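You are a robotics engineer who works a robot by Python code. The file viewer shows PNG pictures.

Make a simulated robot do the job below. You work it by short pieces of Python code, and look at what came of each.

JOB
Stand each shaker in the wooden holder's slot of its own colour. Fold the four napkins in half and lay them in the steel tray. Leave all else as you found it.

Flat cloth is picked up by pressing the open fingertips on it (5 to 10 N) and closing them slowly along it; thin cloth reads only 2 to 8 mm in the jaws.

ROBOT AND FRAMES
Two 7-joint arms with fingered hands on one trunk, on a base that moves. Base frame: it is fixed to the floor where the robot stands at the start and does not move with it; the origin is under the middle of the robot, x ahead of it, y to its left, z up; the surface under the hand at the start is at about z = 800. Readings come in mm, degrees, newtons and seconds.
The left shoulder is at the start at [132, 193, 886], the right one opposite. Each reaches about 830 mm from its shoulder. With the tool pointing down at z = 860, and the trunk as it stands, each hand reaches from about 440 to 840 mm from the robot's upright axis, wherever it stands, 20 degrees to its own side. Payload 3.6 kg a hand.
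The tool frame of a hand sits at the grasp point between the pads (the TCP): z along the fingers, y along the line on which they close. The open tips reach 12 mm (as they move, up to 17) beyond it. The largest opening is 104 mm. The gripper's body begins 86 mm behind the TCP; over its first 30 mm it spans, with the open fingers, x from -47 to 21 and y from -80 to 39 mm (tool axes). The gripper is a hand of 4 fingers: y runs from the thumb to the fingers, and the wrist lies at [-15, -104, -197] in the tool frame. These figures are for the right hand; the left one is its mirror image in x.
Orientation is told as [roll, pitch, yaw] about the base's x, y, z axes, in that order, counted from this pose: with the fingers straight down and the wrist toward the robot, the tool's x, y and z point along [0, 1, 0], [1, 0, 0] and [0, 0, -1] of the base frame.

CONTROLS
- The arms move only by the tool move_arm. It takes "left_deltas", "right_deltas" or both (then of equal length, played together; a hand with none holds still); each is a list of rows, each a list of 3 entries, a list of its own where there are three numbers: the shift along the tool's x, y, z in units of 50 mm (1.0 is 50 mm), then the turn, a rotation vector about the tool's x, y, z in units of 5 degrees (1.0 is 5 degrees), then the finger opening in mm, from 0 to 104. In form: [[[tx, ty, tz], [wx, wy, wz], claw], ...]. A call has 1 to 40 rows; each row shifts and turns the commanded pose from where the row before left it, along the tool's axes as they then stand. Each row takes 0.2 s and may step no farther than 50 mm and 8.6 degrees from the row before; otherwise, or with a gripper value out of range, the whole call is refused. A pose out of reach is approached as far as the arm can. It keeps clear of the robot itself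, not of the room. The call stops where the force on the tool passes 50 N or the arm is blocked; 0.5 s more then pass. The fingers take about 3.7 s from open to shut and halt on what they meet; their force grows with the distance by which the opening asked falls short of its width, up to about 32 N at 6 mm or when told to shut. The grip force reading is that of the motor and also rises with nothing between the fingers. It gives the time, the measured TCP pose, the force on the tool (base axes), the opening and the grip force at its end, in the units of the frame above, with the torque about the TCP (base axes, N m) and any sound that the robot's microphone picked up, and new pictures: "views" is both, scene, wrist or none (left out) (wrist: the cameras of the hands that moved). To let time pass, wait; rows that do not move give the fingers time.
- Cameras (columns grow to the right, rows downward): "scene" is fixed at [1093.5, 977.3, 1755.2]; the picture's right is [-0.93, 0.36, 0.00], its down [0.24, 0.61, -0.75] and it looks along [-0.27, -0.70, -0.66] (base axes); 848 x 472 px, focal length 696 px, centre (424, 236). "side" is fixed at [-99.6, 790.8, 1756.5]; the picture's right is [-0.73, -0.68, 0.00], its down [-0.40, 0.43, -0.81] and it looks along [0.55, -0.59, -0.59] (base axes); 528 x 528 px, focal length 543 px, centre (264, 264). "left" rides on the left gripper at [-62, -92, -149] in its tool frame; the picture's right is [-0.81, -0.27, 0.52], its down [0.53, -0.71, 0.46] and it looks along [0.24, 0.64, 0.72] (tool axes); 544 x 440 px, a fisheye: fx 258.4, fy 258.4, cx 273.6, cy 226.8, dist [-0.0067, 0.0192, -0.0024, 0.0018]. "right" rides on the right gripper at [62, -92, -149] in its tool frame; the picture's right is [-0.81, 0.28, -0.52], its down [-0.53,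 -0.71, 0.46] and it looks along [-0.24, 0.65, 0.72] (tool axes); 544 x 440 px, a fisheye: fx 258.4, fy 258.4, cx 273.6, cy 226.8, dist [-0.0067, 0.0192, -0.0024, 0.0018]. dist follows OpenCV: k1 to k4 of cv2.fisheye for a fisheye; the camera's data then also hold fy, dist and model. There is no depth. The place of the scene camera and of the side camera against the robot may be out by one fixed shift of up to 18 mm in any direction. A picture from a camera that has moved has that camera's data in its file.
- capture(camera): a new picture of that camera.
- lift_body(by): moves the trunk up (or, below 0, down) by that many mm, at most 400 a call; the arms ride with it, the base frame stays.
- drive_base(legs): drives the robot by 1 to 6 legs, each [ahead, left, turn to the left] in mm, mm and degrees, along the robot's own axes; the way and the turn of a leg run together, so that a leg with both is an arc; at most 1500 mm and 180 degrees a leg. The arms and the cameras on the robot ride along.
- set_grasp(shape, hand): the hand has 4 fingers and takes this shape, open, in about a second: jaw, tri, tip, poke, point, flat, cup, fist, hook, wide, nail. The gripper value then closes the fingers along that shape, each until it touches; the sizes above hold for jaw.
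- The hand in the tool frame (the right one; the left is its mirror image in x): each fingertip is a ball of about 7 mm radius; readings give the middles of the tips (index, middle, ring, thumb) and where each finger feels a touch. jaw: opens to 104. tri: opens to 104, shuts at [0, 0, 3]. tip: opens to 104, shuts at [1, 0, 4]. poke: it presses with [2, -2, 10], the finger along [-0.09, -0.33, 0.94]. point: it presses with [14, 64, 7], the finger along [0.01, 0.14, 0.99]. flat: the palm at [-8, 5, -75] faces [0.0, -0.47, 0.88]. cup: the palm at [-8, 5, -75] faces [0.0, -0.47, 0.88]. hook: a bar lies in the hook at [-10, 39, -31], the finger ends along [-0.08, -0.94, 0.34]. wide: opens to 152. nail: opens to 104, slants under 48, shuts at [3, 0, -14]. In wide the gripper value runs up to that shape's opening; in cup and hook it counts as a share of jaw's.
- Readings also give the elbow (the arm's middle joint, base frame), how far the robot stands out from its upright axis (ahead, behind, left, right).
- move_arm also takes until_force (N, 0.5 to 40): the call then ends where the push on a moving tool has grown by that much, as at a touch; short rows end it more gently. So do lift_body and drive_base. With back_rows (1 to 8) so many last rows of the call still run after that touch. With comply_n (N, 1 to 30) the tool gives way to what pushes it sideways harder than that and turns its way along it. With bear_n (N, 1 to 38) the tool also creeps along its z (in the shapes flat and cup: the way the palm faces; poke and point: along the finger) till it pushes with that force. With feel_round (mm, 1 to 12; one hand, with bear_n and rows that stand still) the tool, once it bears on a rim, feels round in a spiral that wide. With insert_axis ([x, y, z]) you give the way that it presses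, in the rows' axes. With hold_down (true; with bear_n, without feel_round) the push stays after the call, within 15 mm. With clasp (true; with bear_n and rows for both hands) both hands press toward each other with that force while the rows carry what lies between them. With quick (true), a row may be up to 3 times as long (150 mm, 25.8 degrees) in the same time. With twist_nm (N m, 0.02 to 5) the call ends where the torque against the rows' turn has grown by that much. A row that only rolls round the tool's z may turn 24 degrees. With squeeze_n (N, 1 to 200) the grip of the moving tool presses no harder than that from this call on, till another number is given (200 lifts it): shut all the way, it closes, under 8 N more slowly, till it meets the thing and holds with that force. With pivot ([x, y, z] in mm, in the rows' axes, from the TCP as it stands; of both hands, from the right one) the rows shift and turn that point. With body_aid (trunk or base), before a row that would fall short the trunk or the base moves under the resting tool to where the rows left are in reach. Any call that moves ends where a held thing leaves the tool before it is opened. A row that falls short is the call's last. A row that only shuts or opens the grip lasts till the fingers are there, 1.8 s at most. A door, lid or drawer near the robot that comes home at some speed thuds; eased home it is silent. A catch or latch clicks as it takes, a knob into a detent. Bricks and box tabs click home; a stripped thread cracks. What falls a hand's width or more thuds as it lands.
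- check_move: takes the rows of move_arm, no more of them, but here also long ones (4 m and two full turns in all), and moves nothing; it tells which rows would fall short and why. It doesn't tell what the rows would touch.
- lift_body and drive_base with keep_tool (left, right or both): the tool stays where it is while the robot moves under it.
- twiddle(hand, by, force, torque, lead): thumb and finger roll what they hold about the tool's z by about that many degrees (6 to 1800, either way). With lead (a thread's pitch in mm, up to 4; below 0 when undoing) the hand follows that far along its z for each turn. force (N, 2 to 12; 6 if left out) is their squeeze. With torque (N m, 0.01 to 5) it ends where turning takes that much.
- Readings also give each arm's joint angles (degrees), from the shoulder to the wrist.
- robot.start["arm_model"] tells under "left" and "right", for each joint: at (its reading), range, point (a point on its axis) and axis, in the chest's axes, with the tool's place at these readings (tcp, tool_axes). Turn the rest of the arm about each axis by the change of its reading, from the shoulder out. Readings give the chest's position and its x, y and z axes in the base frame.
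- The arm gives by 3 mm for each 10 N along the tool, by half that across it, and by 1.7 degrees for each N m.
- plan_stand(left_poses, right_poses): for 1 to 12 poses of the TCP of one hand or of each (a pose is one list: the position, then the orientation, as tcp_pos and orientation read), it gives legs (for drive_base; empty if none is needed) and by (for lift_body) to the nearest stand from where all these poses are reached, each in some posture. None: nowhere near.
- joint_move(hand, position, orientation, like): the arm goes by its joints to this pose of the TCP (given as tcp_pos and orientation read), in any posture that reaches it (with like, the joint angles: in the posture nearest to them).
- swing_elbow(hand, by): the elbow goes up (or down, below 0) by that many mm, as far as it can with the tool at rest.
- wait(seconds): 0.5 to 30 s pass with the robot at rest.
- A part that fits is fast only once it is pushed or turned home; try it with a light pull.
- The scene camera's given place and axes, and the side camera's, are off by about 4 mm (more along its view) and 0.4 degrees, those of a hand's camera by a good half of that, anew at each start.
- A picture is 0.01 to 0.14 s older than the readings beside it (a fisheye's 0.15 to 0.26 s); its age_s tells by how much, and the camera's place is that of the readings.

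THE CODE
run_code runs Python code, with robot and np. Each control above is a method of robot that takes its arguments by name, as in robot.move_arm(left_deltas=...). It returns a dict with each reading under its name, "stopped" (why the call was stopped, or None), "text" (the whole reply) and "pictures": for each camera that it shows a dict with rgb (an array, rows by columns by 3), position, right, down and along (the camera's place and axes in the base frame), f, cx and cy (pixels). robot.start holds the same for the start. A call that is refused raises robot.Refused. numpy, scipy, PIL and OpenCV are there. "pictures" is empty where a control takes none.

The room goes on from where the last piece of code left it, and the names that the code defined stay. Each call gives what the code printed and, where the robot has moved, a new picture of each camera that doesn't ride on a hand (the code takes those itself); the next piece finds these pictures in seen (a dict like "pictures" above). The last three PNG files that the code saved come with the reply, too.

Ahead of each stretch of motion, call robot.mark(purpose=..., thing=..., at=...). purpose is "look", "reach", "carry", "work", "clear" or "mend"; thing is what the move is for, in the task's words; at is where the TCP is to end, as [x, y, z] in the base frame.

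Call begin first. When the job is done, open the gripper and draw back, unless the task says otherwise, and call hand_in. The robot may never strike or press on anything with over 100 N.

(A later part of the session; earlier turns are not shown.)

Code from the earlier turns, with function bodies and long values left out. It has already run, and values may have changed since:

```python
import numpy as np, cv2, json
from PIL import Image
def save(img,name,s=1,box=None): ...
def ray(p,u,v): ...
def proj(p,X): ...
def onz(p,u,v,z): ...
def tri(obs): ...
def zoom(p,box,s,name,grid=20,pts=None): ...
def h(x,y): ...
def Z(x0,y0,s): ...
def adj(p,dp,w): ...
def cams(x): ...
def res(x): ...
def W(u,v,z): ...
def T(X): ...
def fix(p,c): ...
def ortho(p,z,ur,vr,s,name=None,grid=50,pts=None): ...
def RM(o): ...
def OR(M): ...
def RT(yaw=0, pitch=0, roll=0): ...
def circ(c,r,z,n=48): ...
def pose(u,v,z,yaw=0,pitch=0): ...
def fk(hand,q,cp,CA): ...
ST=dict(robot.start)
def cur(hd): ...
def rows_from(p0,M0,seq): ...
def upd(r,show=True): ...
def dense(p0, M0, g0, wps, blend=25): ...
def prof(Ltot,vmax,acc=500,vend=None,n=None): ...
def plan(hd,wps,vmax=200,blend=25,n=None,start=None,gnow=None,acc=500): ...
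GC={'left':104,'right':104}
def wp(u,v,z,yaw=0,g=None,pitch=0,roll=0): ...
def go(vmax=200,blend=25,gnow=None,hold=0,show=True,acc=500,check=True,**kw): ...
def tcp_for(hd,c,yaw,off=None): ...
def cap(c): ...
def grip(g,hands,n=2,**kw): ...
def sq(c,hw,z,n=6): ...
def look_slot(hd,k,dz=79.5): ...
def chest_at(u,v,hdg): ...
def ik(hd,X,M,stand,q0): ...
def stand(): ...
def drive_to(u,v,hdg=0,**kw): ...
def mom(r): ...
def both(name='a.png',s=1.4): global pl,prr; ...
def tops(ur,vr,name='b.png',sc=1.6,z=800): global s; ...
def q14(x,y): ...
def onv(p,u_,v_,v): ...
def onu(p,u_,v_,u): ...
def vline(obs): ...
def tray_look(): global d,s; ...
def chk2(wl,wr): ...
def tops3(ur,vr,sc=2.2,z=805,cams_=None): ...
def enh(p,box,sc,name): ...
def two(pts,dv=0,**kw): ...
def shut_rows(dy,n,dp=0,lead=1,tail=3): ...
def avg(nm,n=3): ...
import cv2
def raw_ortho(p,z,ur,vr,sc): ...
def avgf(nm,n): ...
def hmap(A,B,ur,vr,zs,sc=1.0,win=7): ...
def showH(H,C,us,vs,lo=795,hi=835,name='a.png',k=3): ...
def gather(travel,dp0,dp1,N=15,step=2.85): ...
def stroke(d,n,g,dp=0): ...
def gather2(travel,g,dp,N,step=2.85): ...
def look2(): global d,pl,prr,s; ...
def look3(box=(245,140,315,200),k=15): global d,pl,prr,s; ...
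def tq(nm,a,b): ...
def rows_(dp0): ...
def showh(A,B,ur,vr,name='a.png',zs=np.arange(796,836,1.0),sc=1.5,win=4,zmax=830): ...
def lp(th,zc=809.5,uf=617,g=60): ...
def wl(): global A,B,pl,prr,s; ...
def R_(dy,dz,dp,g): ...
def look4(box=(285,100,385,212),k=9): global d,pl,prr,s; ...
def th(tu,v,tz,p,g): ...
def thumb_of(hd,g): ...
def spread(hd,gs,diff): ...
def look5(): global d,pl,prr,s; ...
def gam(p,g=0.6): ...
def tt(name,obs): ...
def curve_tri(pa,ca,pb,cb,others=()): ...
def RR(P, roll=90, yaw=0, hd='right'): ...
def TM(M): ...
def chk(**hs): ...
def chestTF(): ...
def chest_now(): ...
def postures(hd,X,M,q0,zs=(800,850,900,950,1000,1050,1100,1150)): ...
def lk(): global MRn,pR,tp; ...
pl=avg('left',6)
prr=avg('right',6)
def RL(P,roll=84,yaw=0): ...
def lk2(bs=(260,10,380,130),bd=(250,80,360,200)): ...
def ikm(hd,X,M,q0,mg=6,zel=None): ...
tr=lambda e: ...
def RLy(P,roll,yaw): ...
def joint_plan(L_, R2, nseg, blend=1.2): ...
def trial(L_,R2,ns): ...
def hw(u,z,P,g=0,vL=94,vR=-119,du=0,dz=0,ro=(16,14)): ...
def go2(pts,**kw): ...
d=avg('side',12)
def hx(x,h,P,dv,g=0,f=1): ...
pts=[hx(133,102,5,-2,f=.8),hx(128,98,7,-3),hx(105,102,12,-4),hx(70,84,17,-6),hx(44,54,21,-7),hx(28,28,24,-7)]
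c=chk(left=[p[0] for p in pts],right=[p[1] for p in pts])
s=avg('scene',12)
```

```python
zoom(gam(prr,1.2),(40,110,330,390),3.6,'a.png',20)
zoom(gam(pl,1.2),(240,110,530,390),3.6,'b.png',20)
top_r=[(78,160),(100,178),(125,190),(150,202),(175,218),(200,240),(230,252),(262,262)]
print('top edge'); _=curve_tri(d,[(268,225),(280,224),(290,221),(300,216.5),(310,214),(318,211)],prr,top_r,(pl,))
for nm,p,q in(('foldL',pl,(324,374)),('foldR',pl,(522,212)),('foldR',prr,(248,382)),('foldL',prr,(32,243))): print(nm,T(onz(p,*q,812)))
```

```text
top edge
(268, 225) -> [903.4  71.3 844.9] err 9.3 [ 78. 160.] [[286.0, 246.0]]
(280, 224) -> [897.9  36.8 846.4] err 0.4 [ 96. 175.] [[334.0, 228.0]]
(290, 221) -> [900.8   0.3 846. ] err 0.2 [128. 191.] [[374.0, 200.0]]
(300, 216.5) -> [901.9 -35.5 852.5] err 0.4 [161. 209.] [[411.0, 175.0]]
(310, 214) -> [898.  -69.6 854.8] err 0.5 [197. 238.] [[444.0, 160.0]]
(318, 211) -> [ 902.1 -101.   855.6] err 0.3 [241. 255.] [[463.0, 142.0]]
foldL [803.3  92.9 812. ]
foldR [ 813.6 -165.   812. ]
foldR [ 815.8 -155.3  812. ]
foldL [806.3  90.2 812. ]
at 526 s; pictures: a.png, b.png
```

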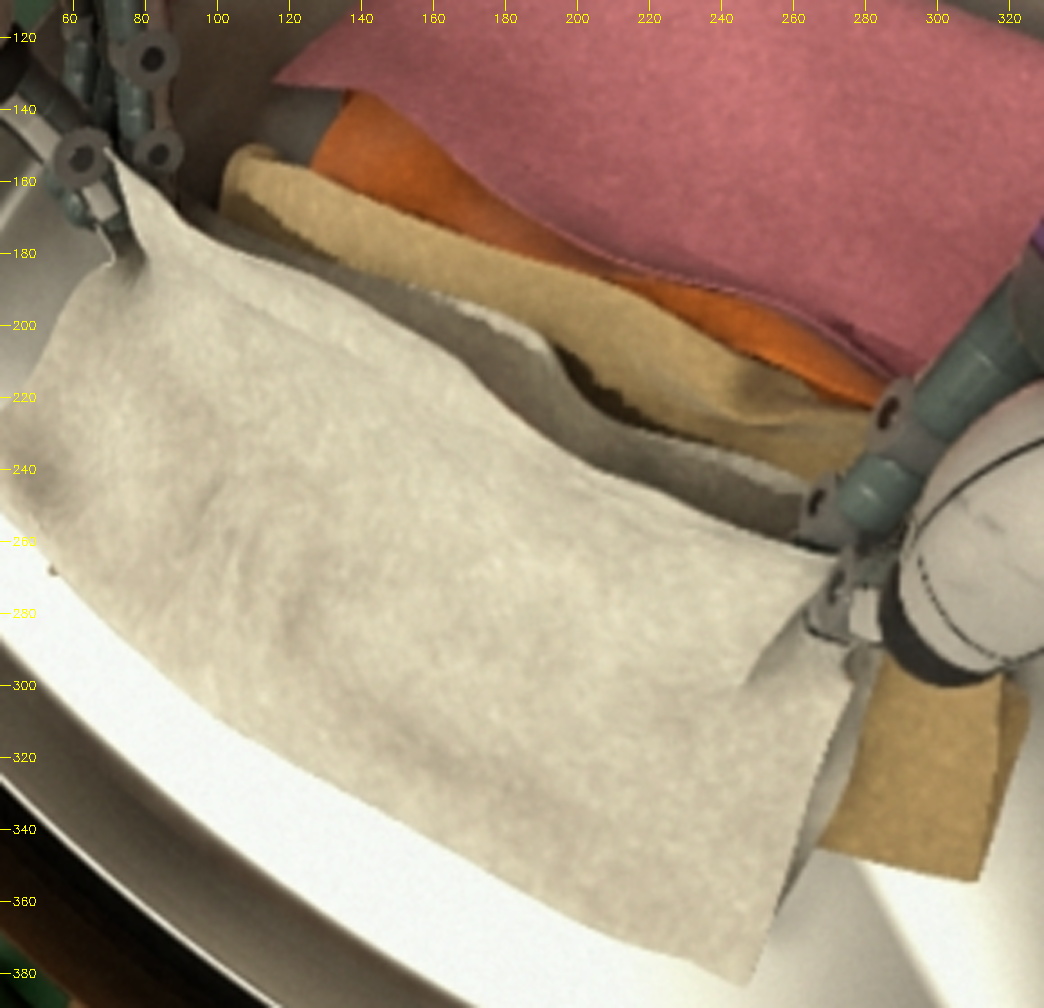

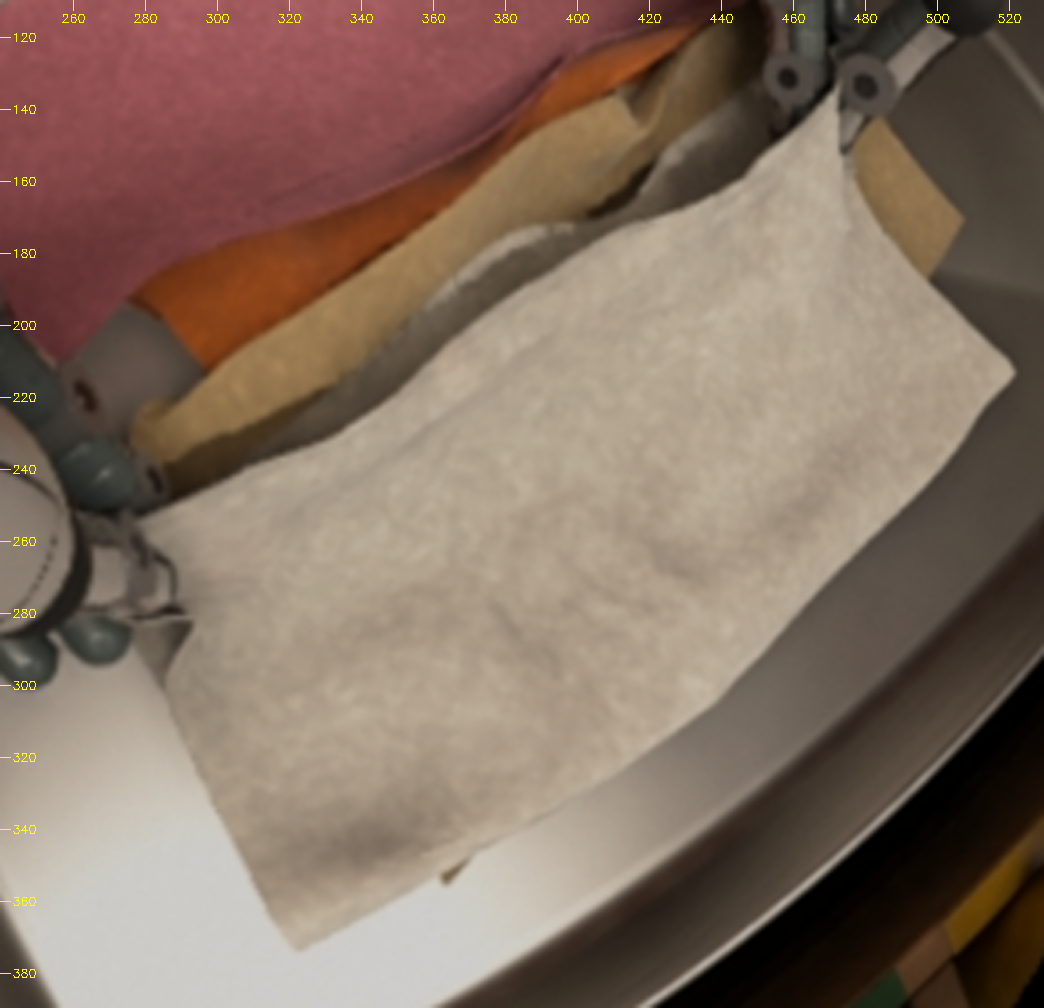

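```python
robot.mark(purpose='clear',thing='white napkin',at=W(925,95,900).tolist())
args={}
for hd,(u,v,z,M,up) in dict(left=(889,87,835,RLy(24,16,0),2),right=(903,-126,842,RR(24,14),5)).items():
    p0=W(u,v,z); back=-M[:,2]
    seq=[(p0+W(3,0,0),M,0),(p0+W(5,0,0),M,0),(p0+W(5,0,up*.5),M,30),(p0+W(6,0,up),M,30),(p0+W(6,0,up+1),M,30)]
    q0=seq[-1][0]
    seq+=[(q0+back*k+W(k*.15,0,0),M,30) for k in(3,8,15,24,35,48,60,68)]
    args[hd+'_deltas']=rows_from(p0,M,seq)
r=upd(robot.move_arm(**args)); GC['left']=GC['right']=30
r=upd(robot.wait(seconds=0.6),False)
lk2((270,100,380,210),(245,160,370,270))
```

```text
t 528.8 stopped: None
  left T [932.7 104.3 898.3] rpy [-17.4  23.4  -6.9] w 30.8 gf 0.0 F [ 0.3 -0.7 -0.4] q [120, 18, -52, 46, 69, -93, 25] el [ 653.8  255.7 1020. ]
  right T [ 946.2 -141.3  907.6] rpy [14.9 23.5  6. ] w 31.0 gf 0.0 F [-0.4  0.  -0.4] q [130, 17, -73, 35, -94, 87, -160] el [ 653.9 -264.4 1061. ]
at 529 s; pictures: scene, side, a.png, c.png
```

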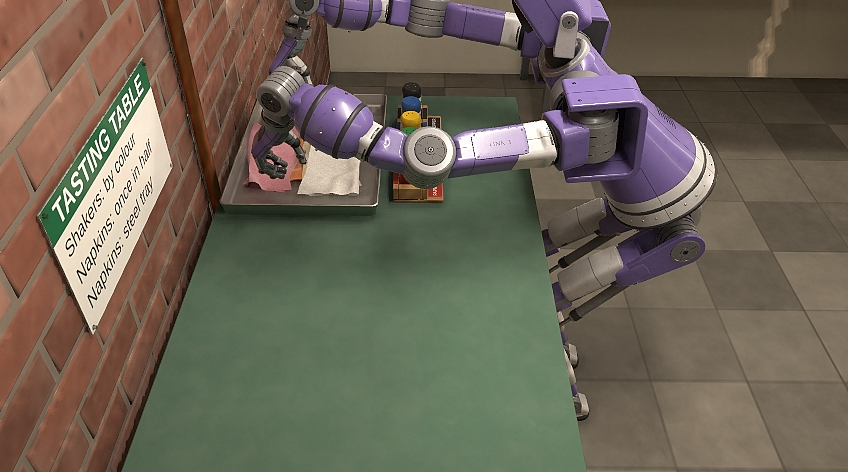

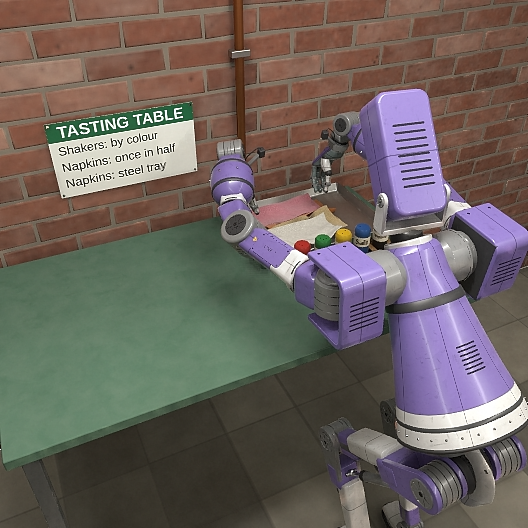

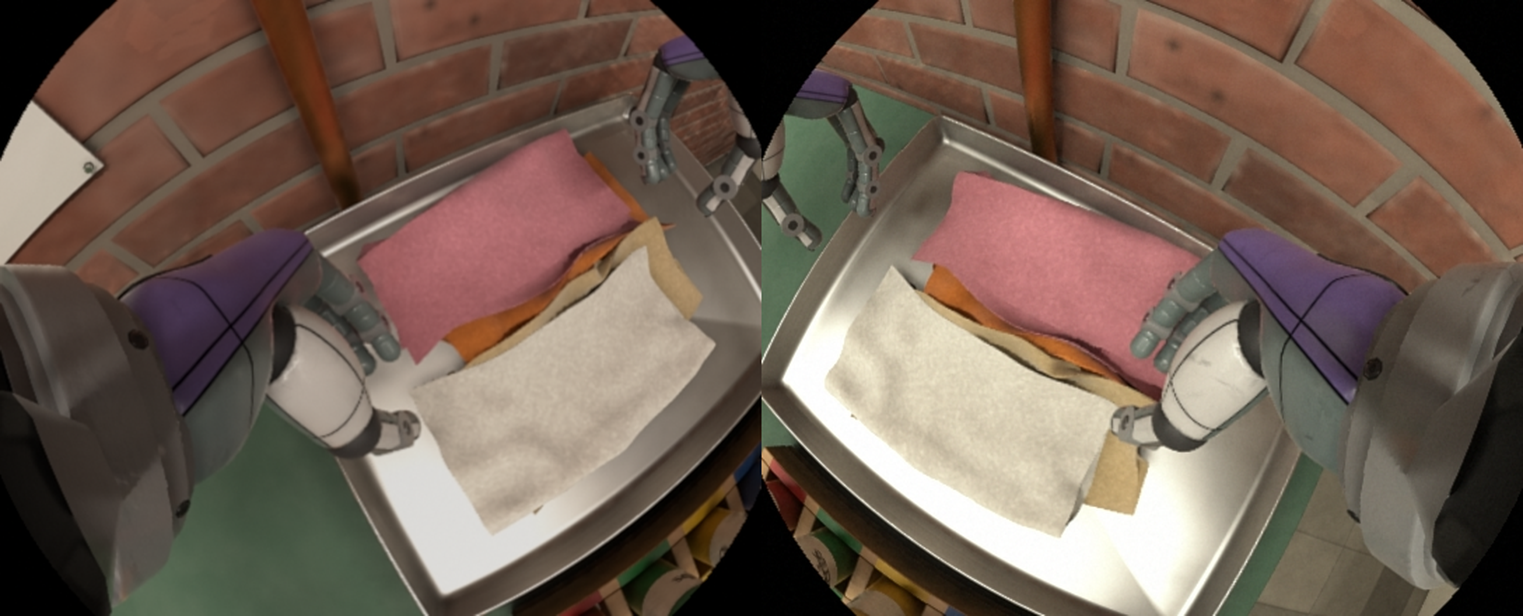

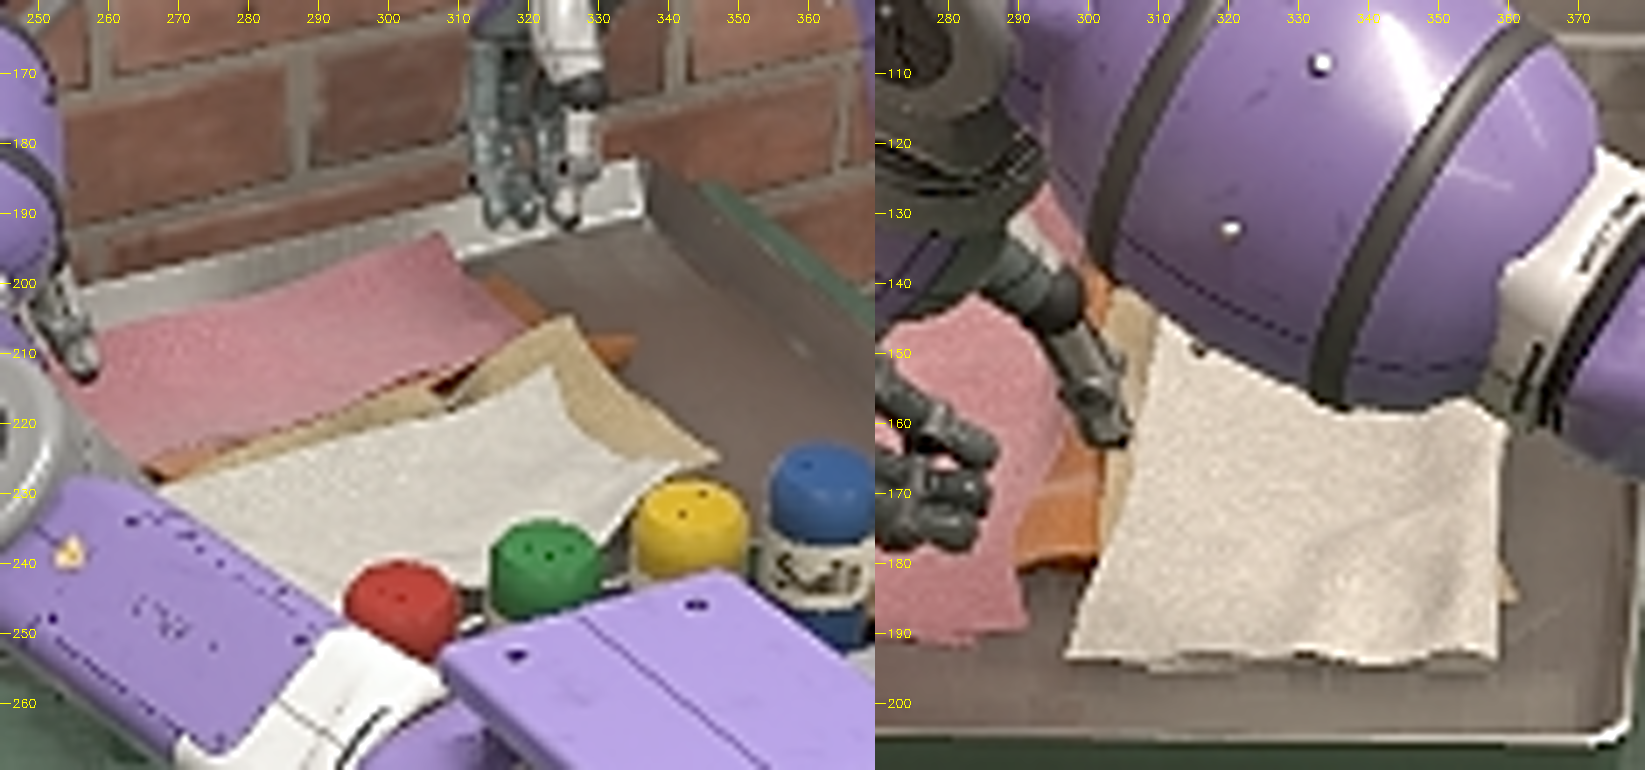

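```python
pl=avg('left',6); prr=avg('right',6); s=avg('scene',12)
zoom(gam(prr,1.2),(30,110,330,400),3.6,'a.png',20)
zoom(gam(pl,1.0),(240,80,530,390),3.4,'b.png',20)
tt('white TL',[(pl,295,279),(prr,93,189.5),(s,297,193.5)])
tt('white TR',[(pl,461,176),(d,323,211.5)])
tt('white foldL',[(pl,352,380),(prr,46,272),(s,358.5,193.5)])
tt('white foldR',[(pl,511,245),(prr,213,383)])
zoom(gam(s,.8),(240,140,370,205),10,'c.png',10)
```

```text
white TL [935.7  96.3 805.4] [[-3.3, -1.9], [1.1, -0.2], [2.1, -0.5]]
white TR [ 931.6 -139.3  828.4] [[-0.4, 0.1], [0.1, -0.1]]
white foldL [806.8  94.8 806.1] [[-2.8, -1.0], [-0.4, 2.9], [-0.4, -0.5]]
white foldR [ 826.6 -150.1  830.6] [[-0.4, -0.5], [-0.3, 0.7]]
at 529 s; pictures: a.png, b.png, c.png
```

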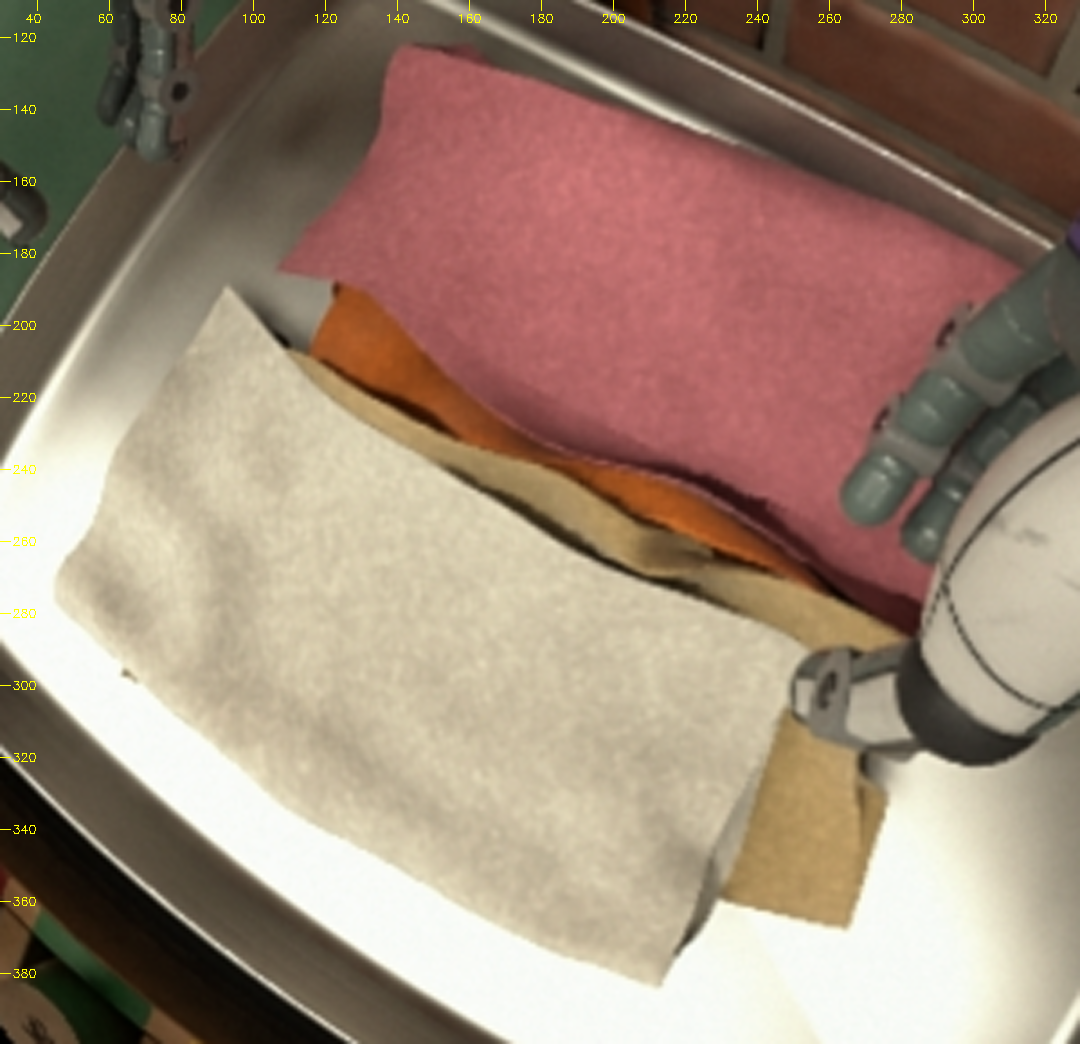

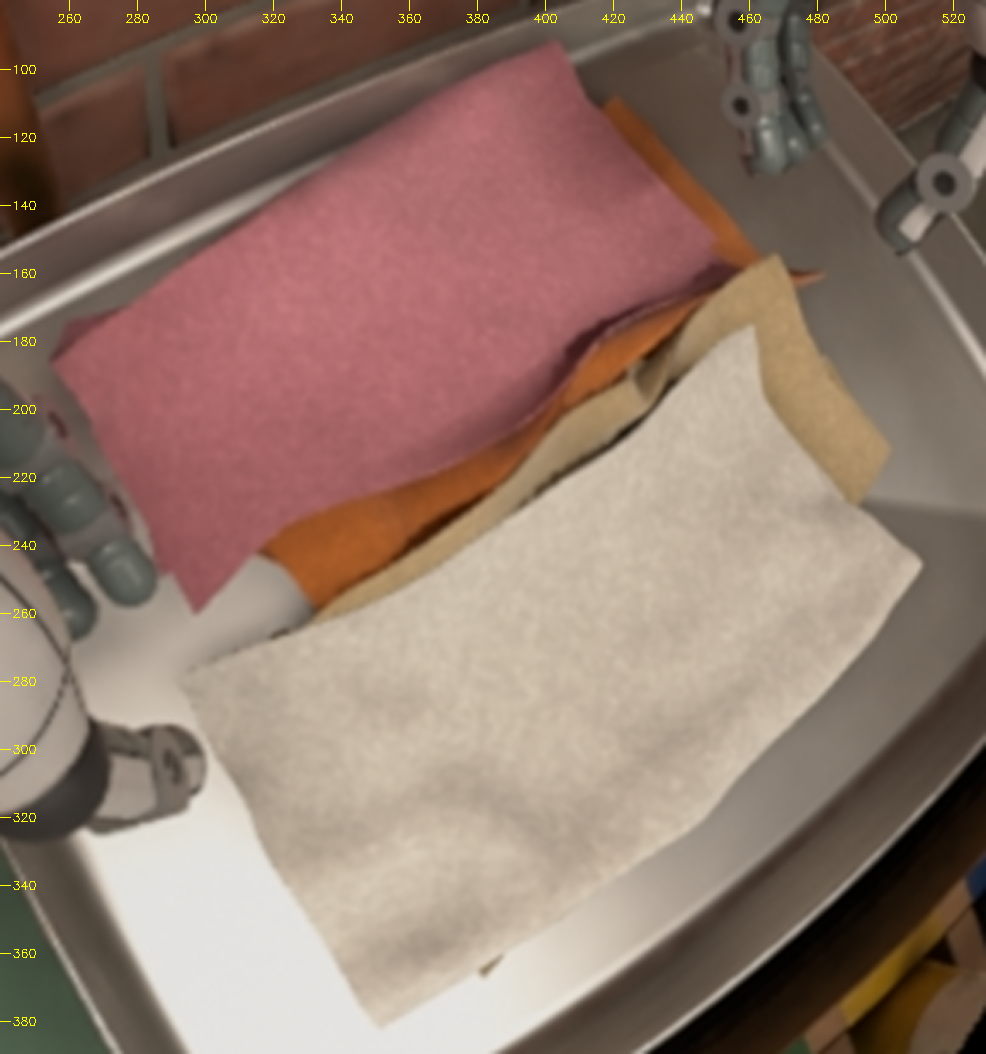

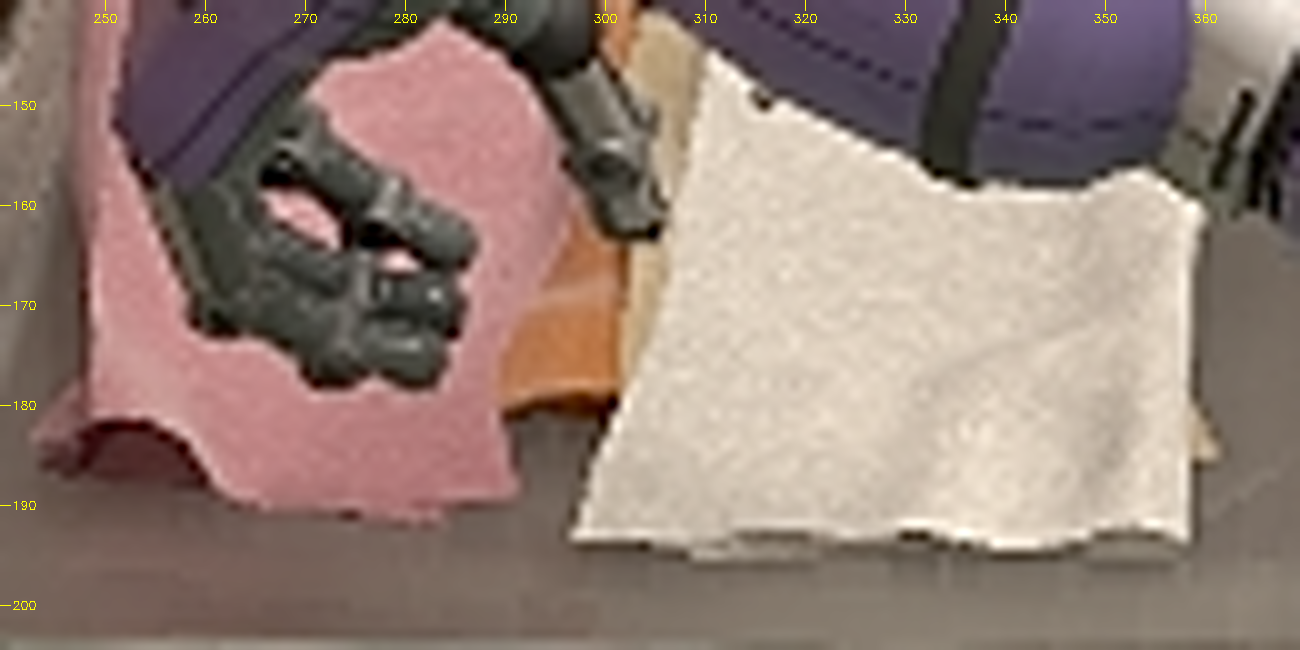

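```python
robot.mark(purpose='clear',thing='napkins and tray',at=W(770,150,1090).tolist())
L_=[(W(905,115,985),RLy(12,10,0),60),(W(770,150,1090),RLy(-8,4,0),85)]
R2=[(W(915,-150,992),RR(12,9),60),(W(770,-175,1090),RR(-8,4),85)]
c=chk(left=L_,right=R2); assert 'every row' in c['text']
r=go(left=L_,right=R2,vmax=170,blend=70,hold=1)
r=upd(robot.wait(seconds=1.5),False)
pl=avg('left',5); prr=avg('right',5); s=avg('scene',16); d=avg('side',8)
save(np.hstack([pl['rgb'],prr['rgb']]),'a.png',1.4)
zoom(gam(s,.9),(210,70,460,225),5.5,'b.png',20)
tops3((740,1110),(-310,180),2.2,818,[pl,prr,s]) if False else None
Image.fromarray(np.hstack([ortho(q,818,(740,1110),(-310,180),1.6) for q in(pl,prr)])).save('c.png')
```

```text
9 every row is in reach
left fingertips at the last pose, as now bent (base frame): [[791.0, -152.0, 1089.0], [797.0, -136.0, 1088.0], [802.0, -121.0, 1091.0], [751.0, -130.0, 1083.0]]
right fingertips at the last pose, as now bent (base frame): [[677.0, -445.0, 1089.0], [671.0, -461.0, 1088.0], [664.0, -477.0, 1091.0], [633.0, -434.0, 1083.0]]
t 531.7 stopped: None
  left T [ 769.8  150.7 1088.9] rpy [-4.3 -8.2  0.7] w 84.7 gf 0.1 F [ 0.7 -0.6  0.4] q [138, 48, -56, 115, 75, -103, 61] el [ 565.4  400.6 1097. ]
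  right T [ 769.5 -176.7 1089.5] rpy [ 4.1 -8.3 -0.5] w 86.5 gf 0.2 F [ 0.   0.2 -0.2] q [148, 53, -69, 115, -100, 95, -118] el [ 539.6 -434.3 1121. ]
at 533 s; pictures: scene, side, a.png, b.png, c.png
```

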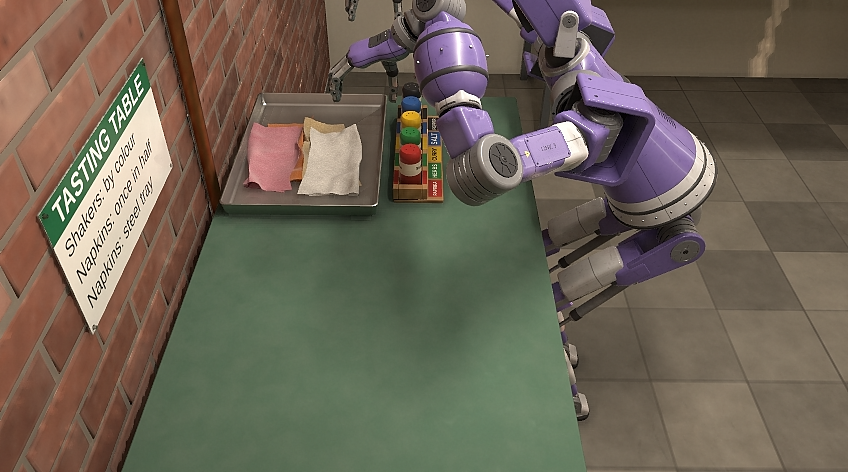

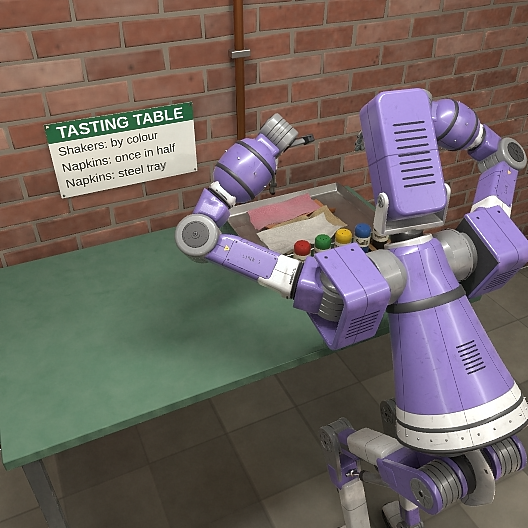

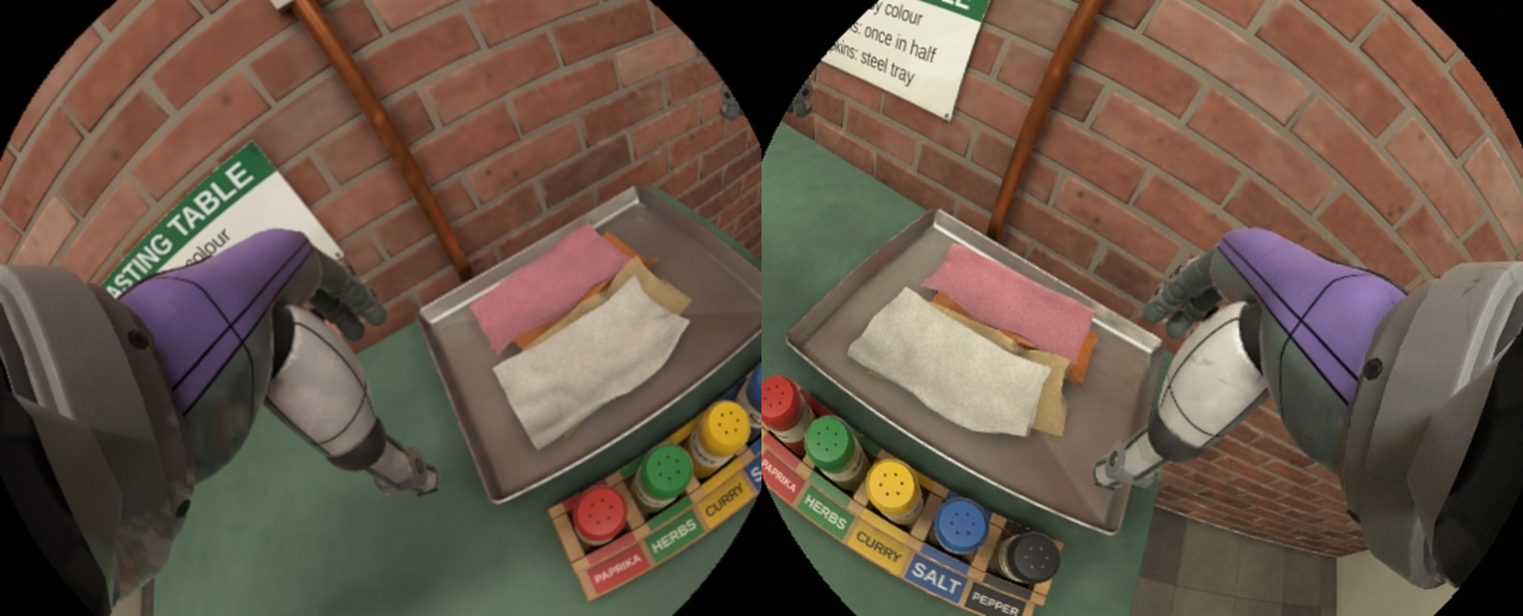

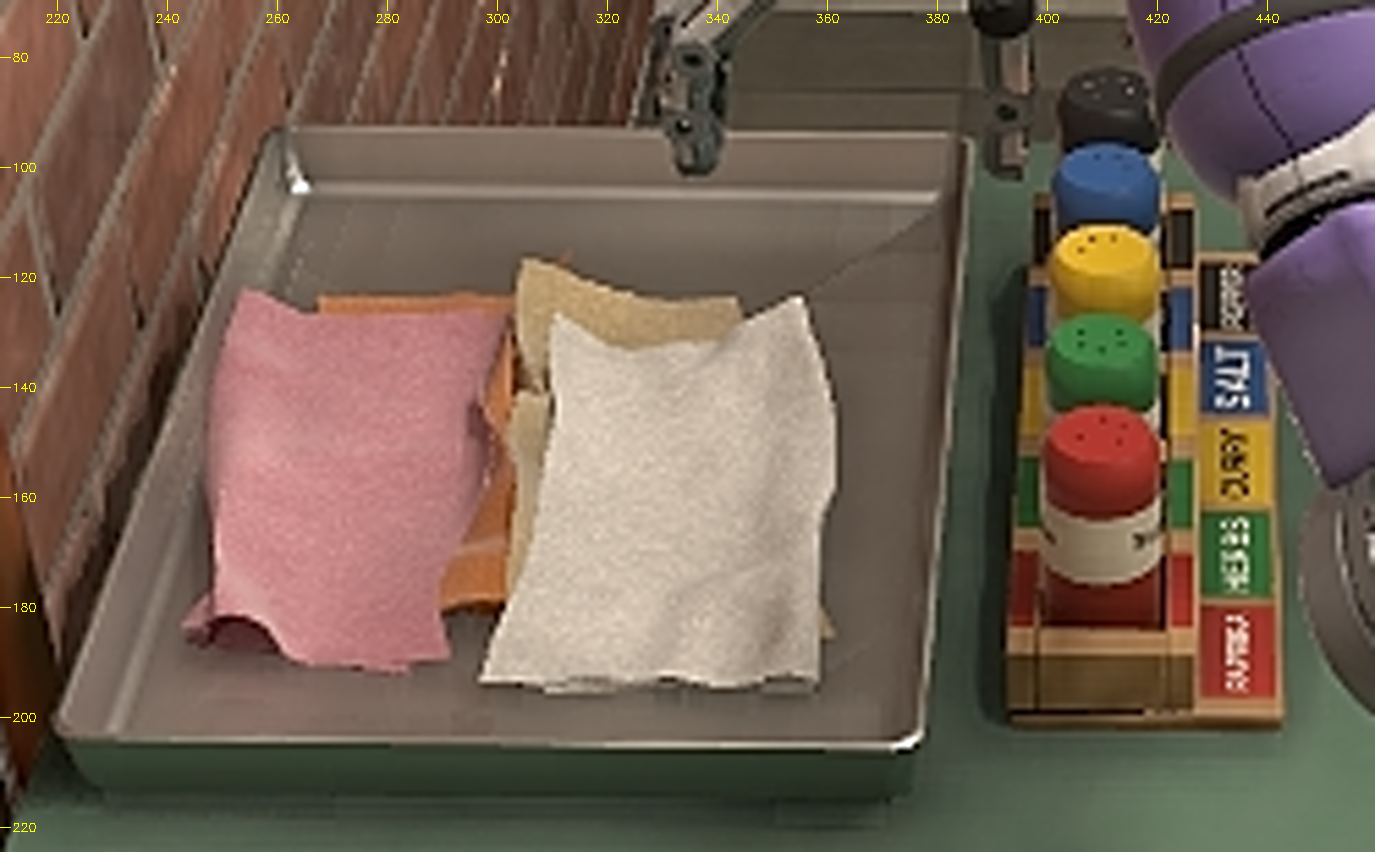

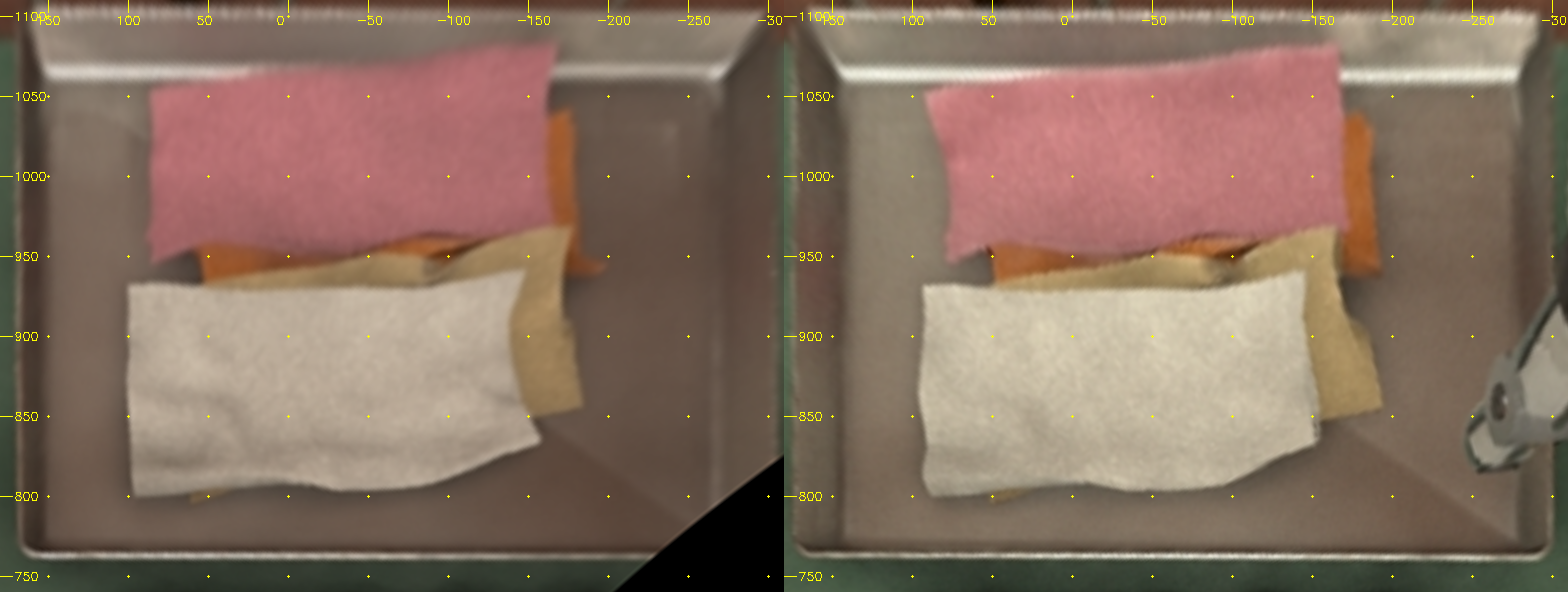

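```python
s0=s; p0_=prr
r=upd(robot.wait(seconds=4),False)
s=avg('scene',16); prr=avg('right',5)
df=np.abs(cv2.GaussianBlur(s['rgb'].astype(float),(0,0),1)-cv2.GaussianBlur(s0['rgb'].astype(float),(0,0),1)).mean(2)[100:205,235:445]
print('largest change in the tray and holder region',df.max().round(1),'mean',df.mean().round(2))
print(ST['left_width'],ST['right_width'],T(ST['left_tcp_pos']),T(ST['right_tcp_pos']))
zoom(prr,(0,140,310,440),3.5,'a.png',0)
```

```text
largest change in the tray and holder region 4.7 mean 0.14
84.9 86.5 [ 770.1  150.5 1088.9] [ 769.8 -176.8 1089.3]
at 537 s; pictures: scene, side, a.png
```

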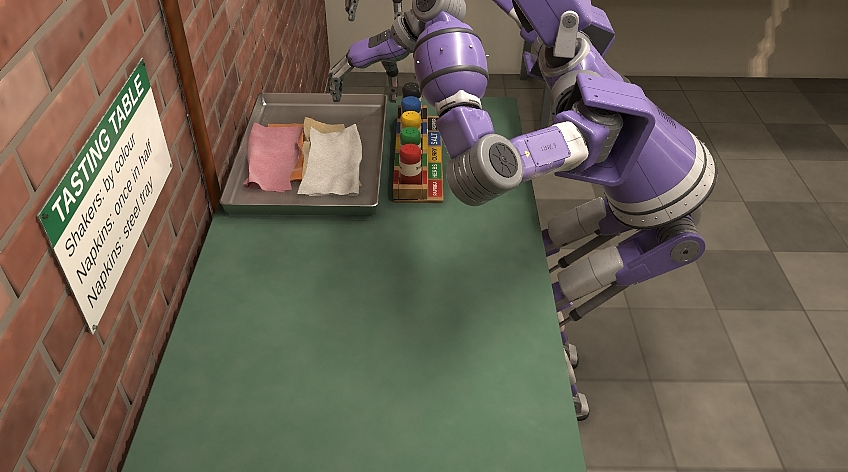

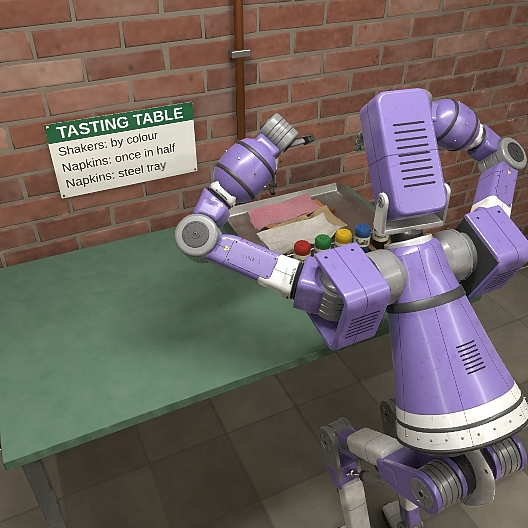

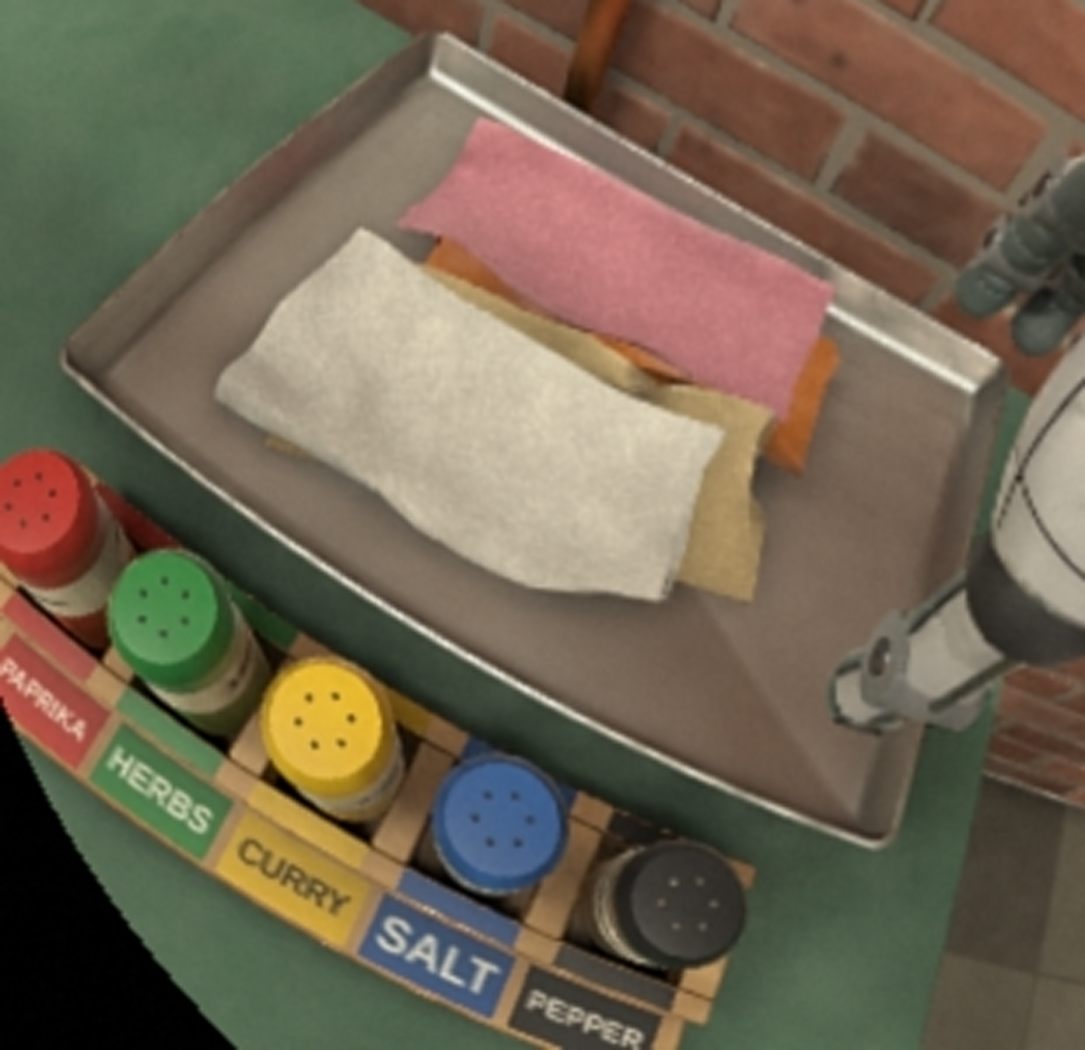

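Request:
hand_in()

```text
Handed in.
```

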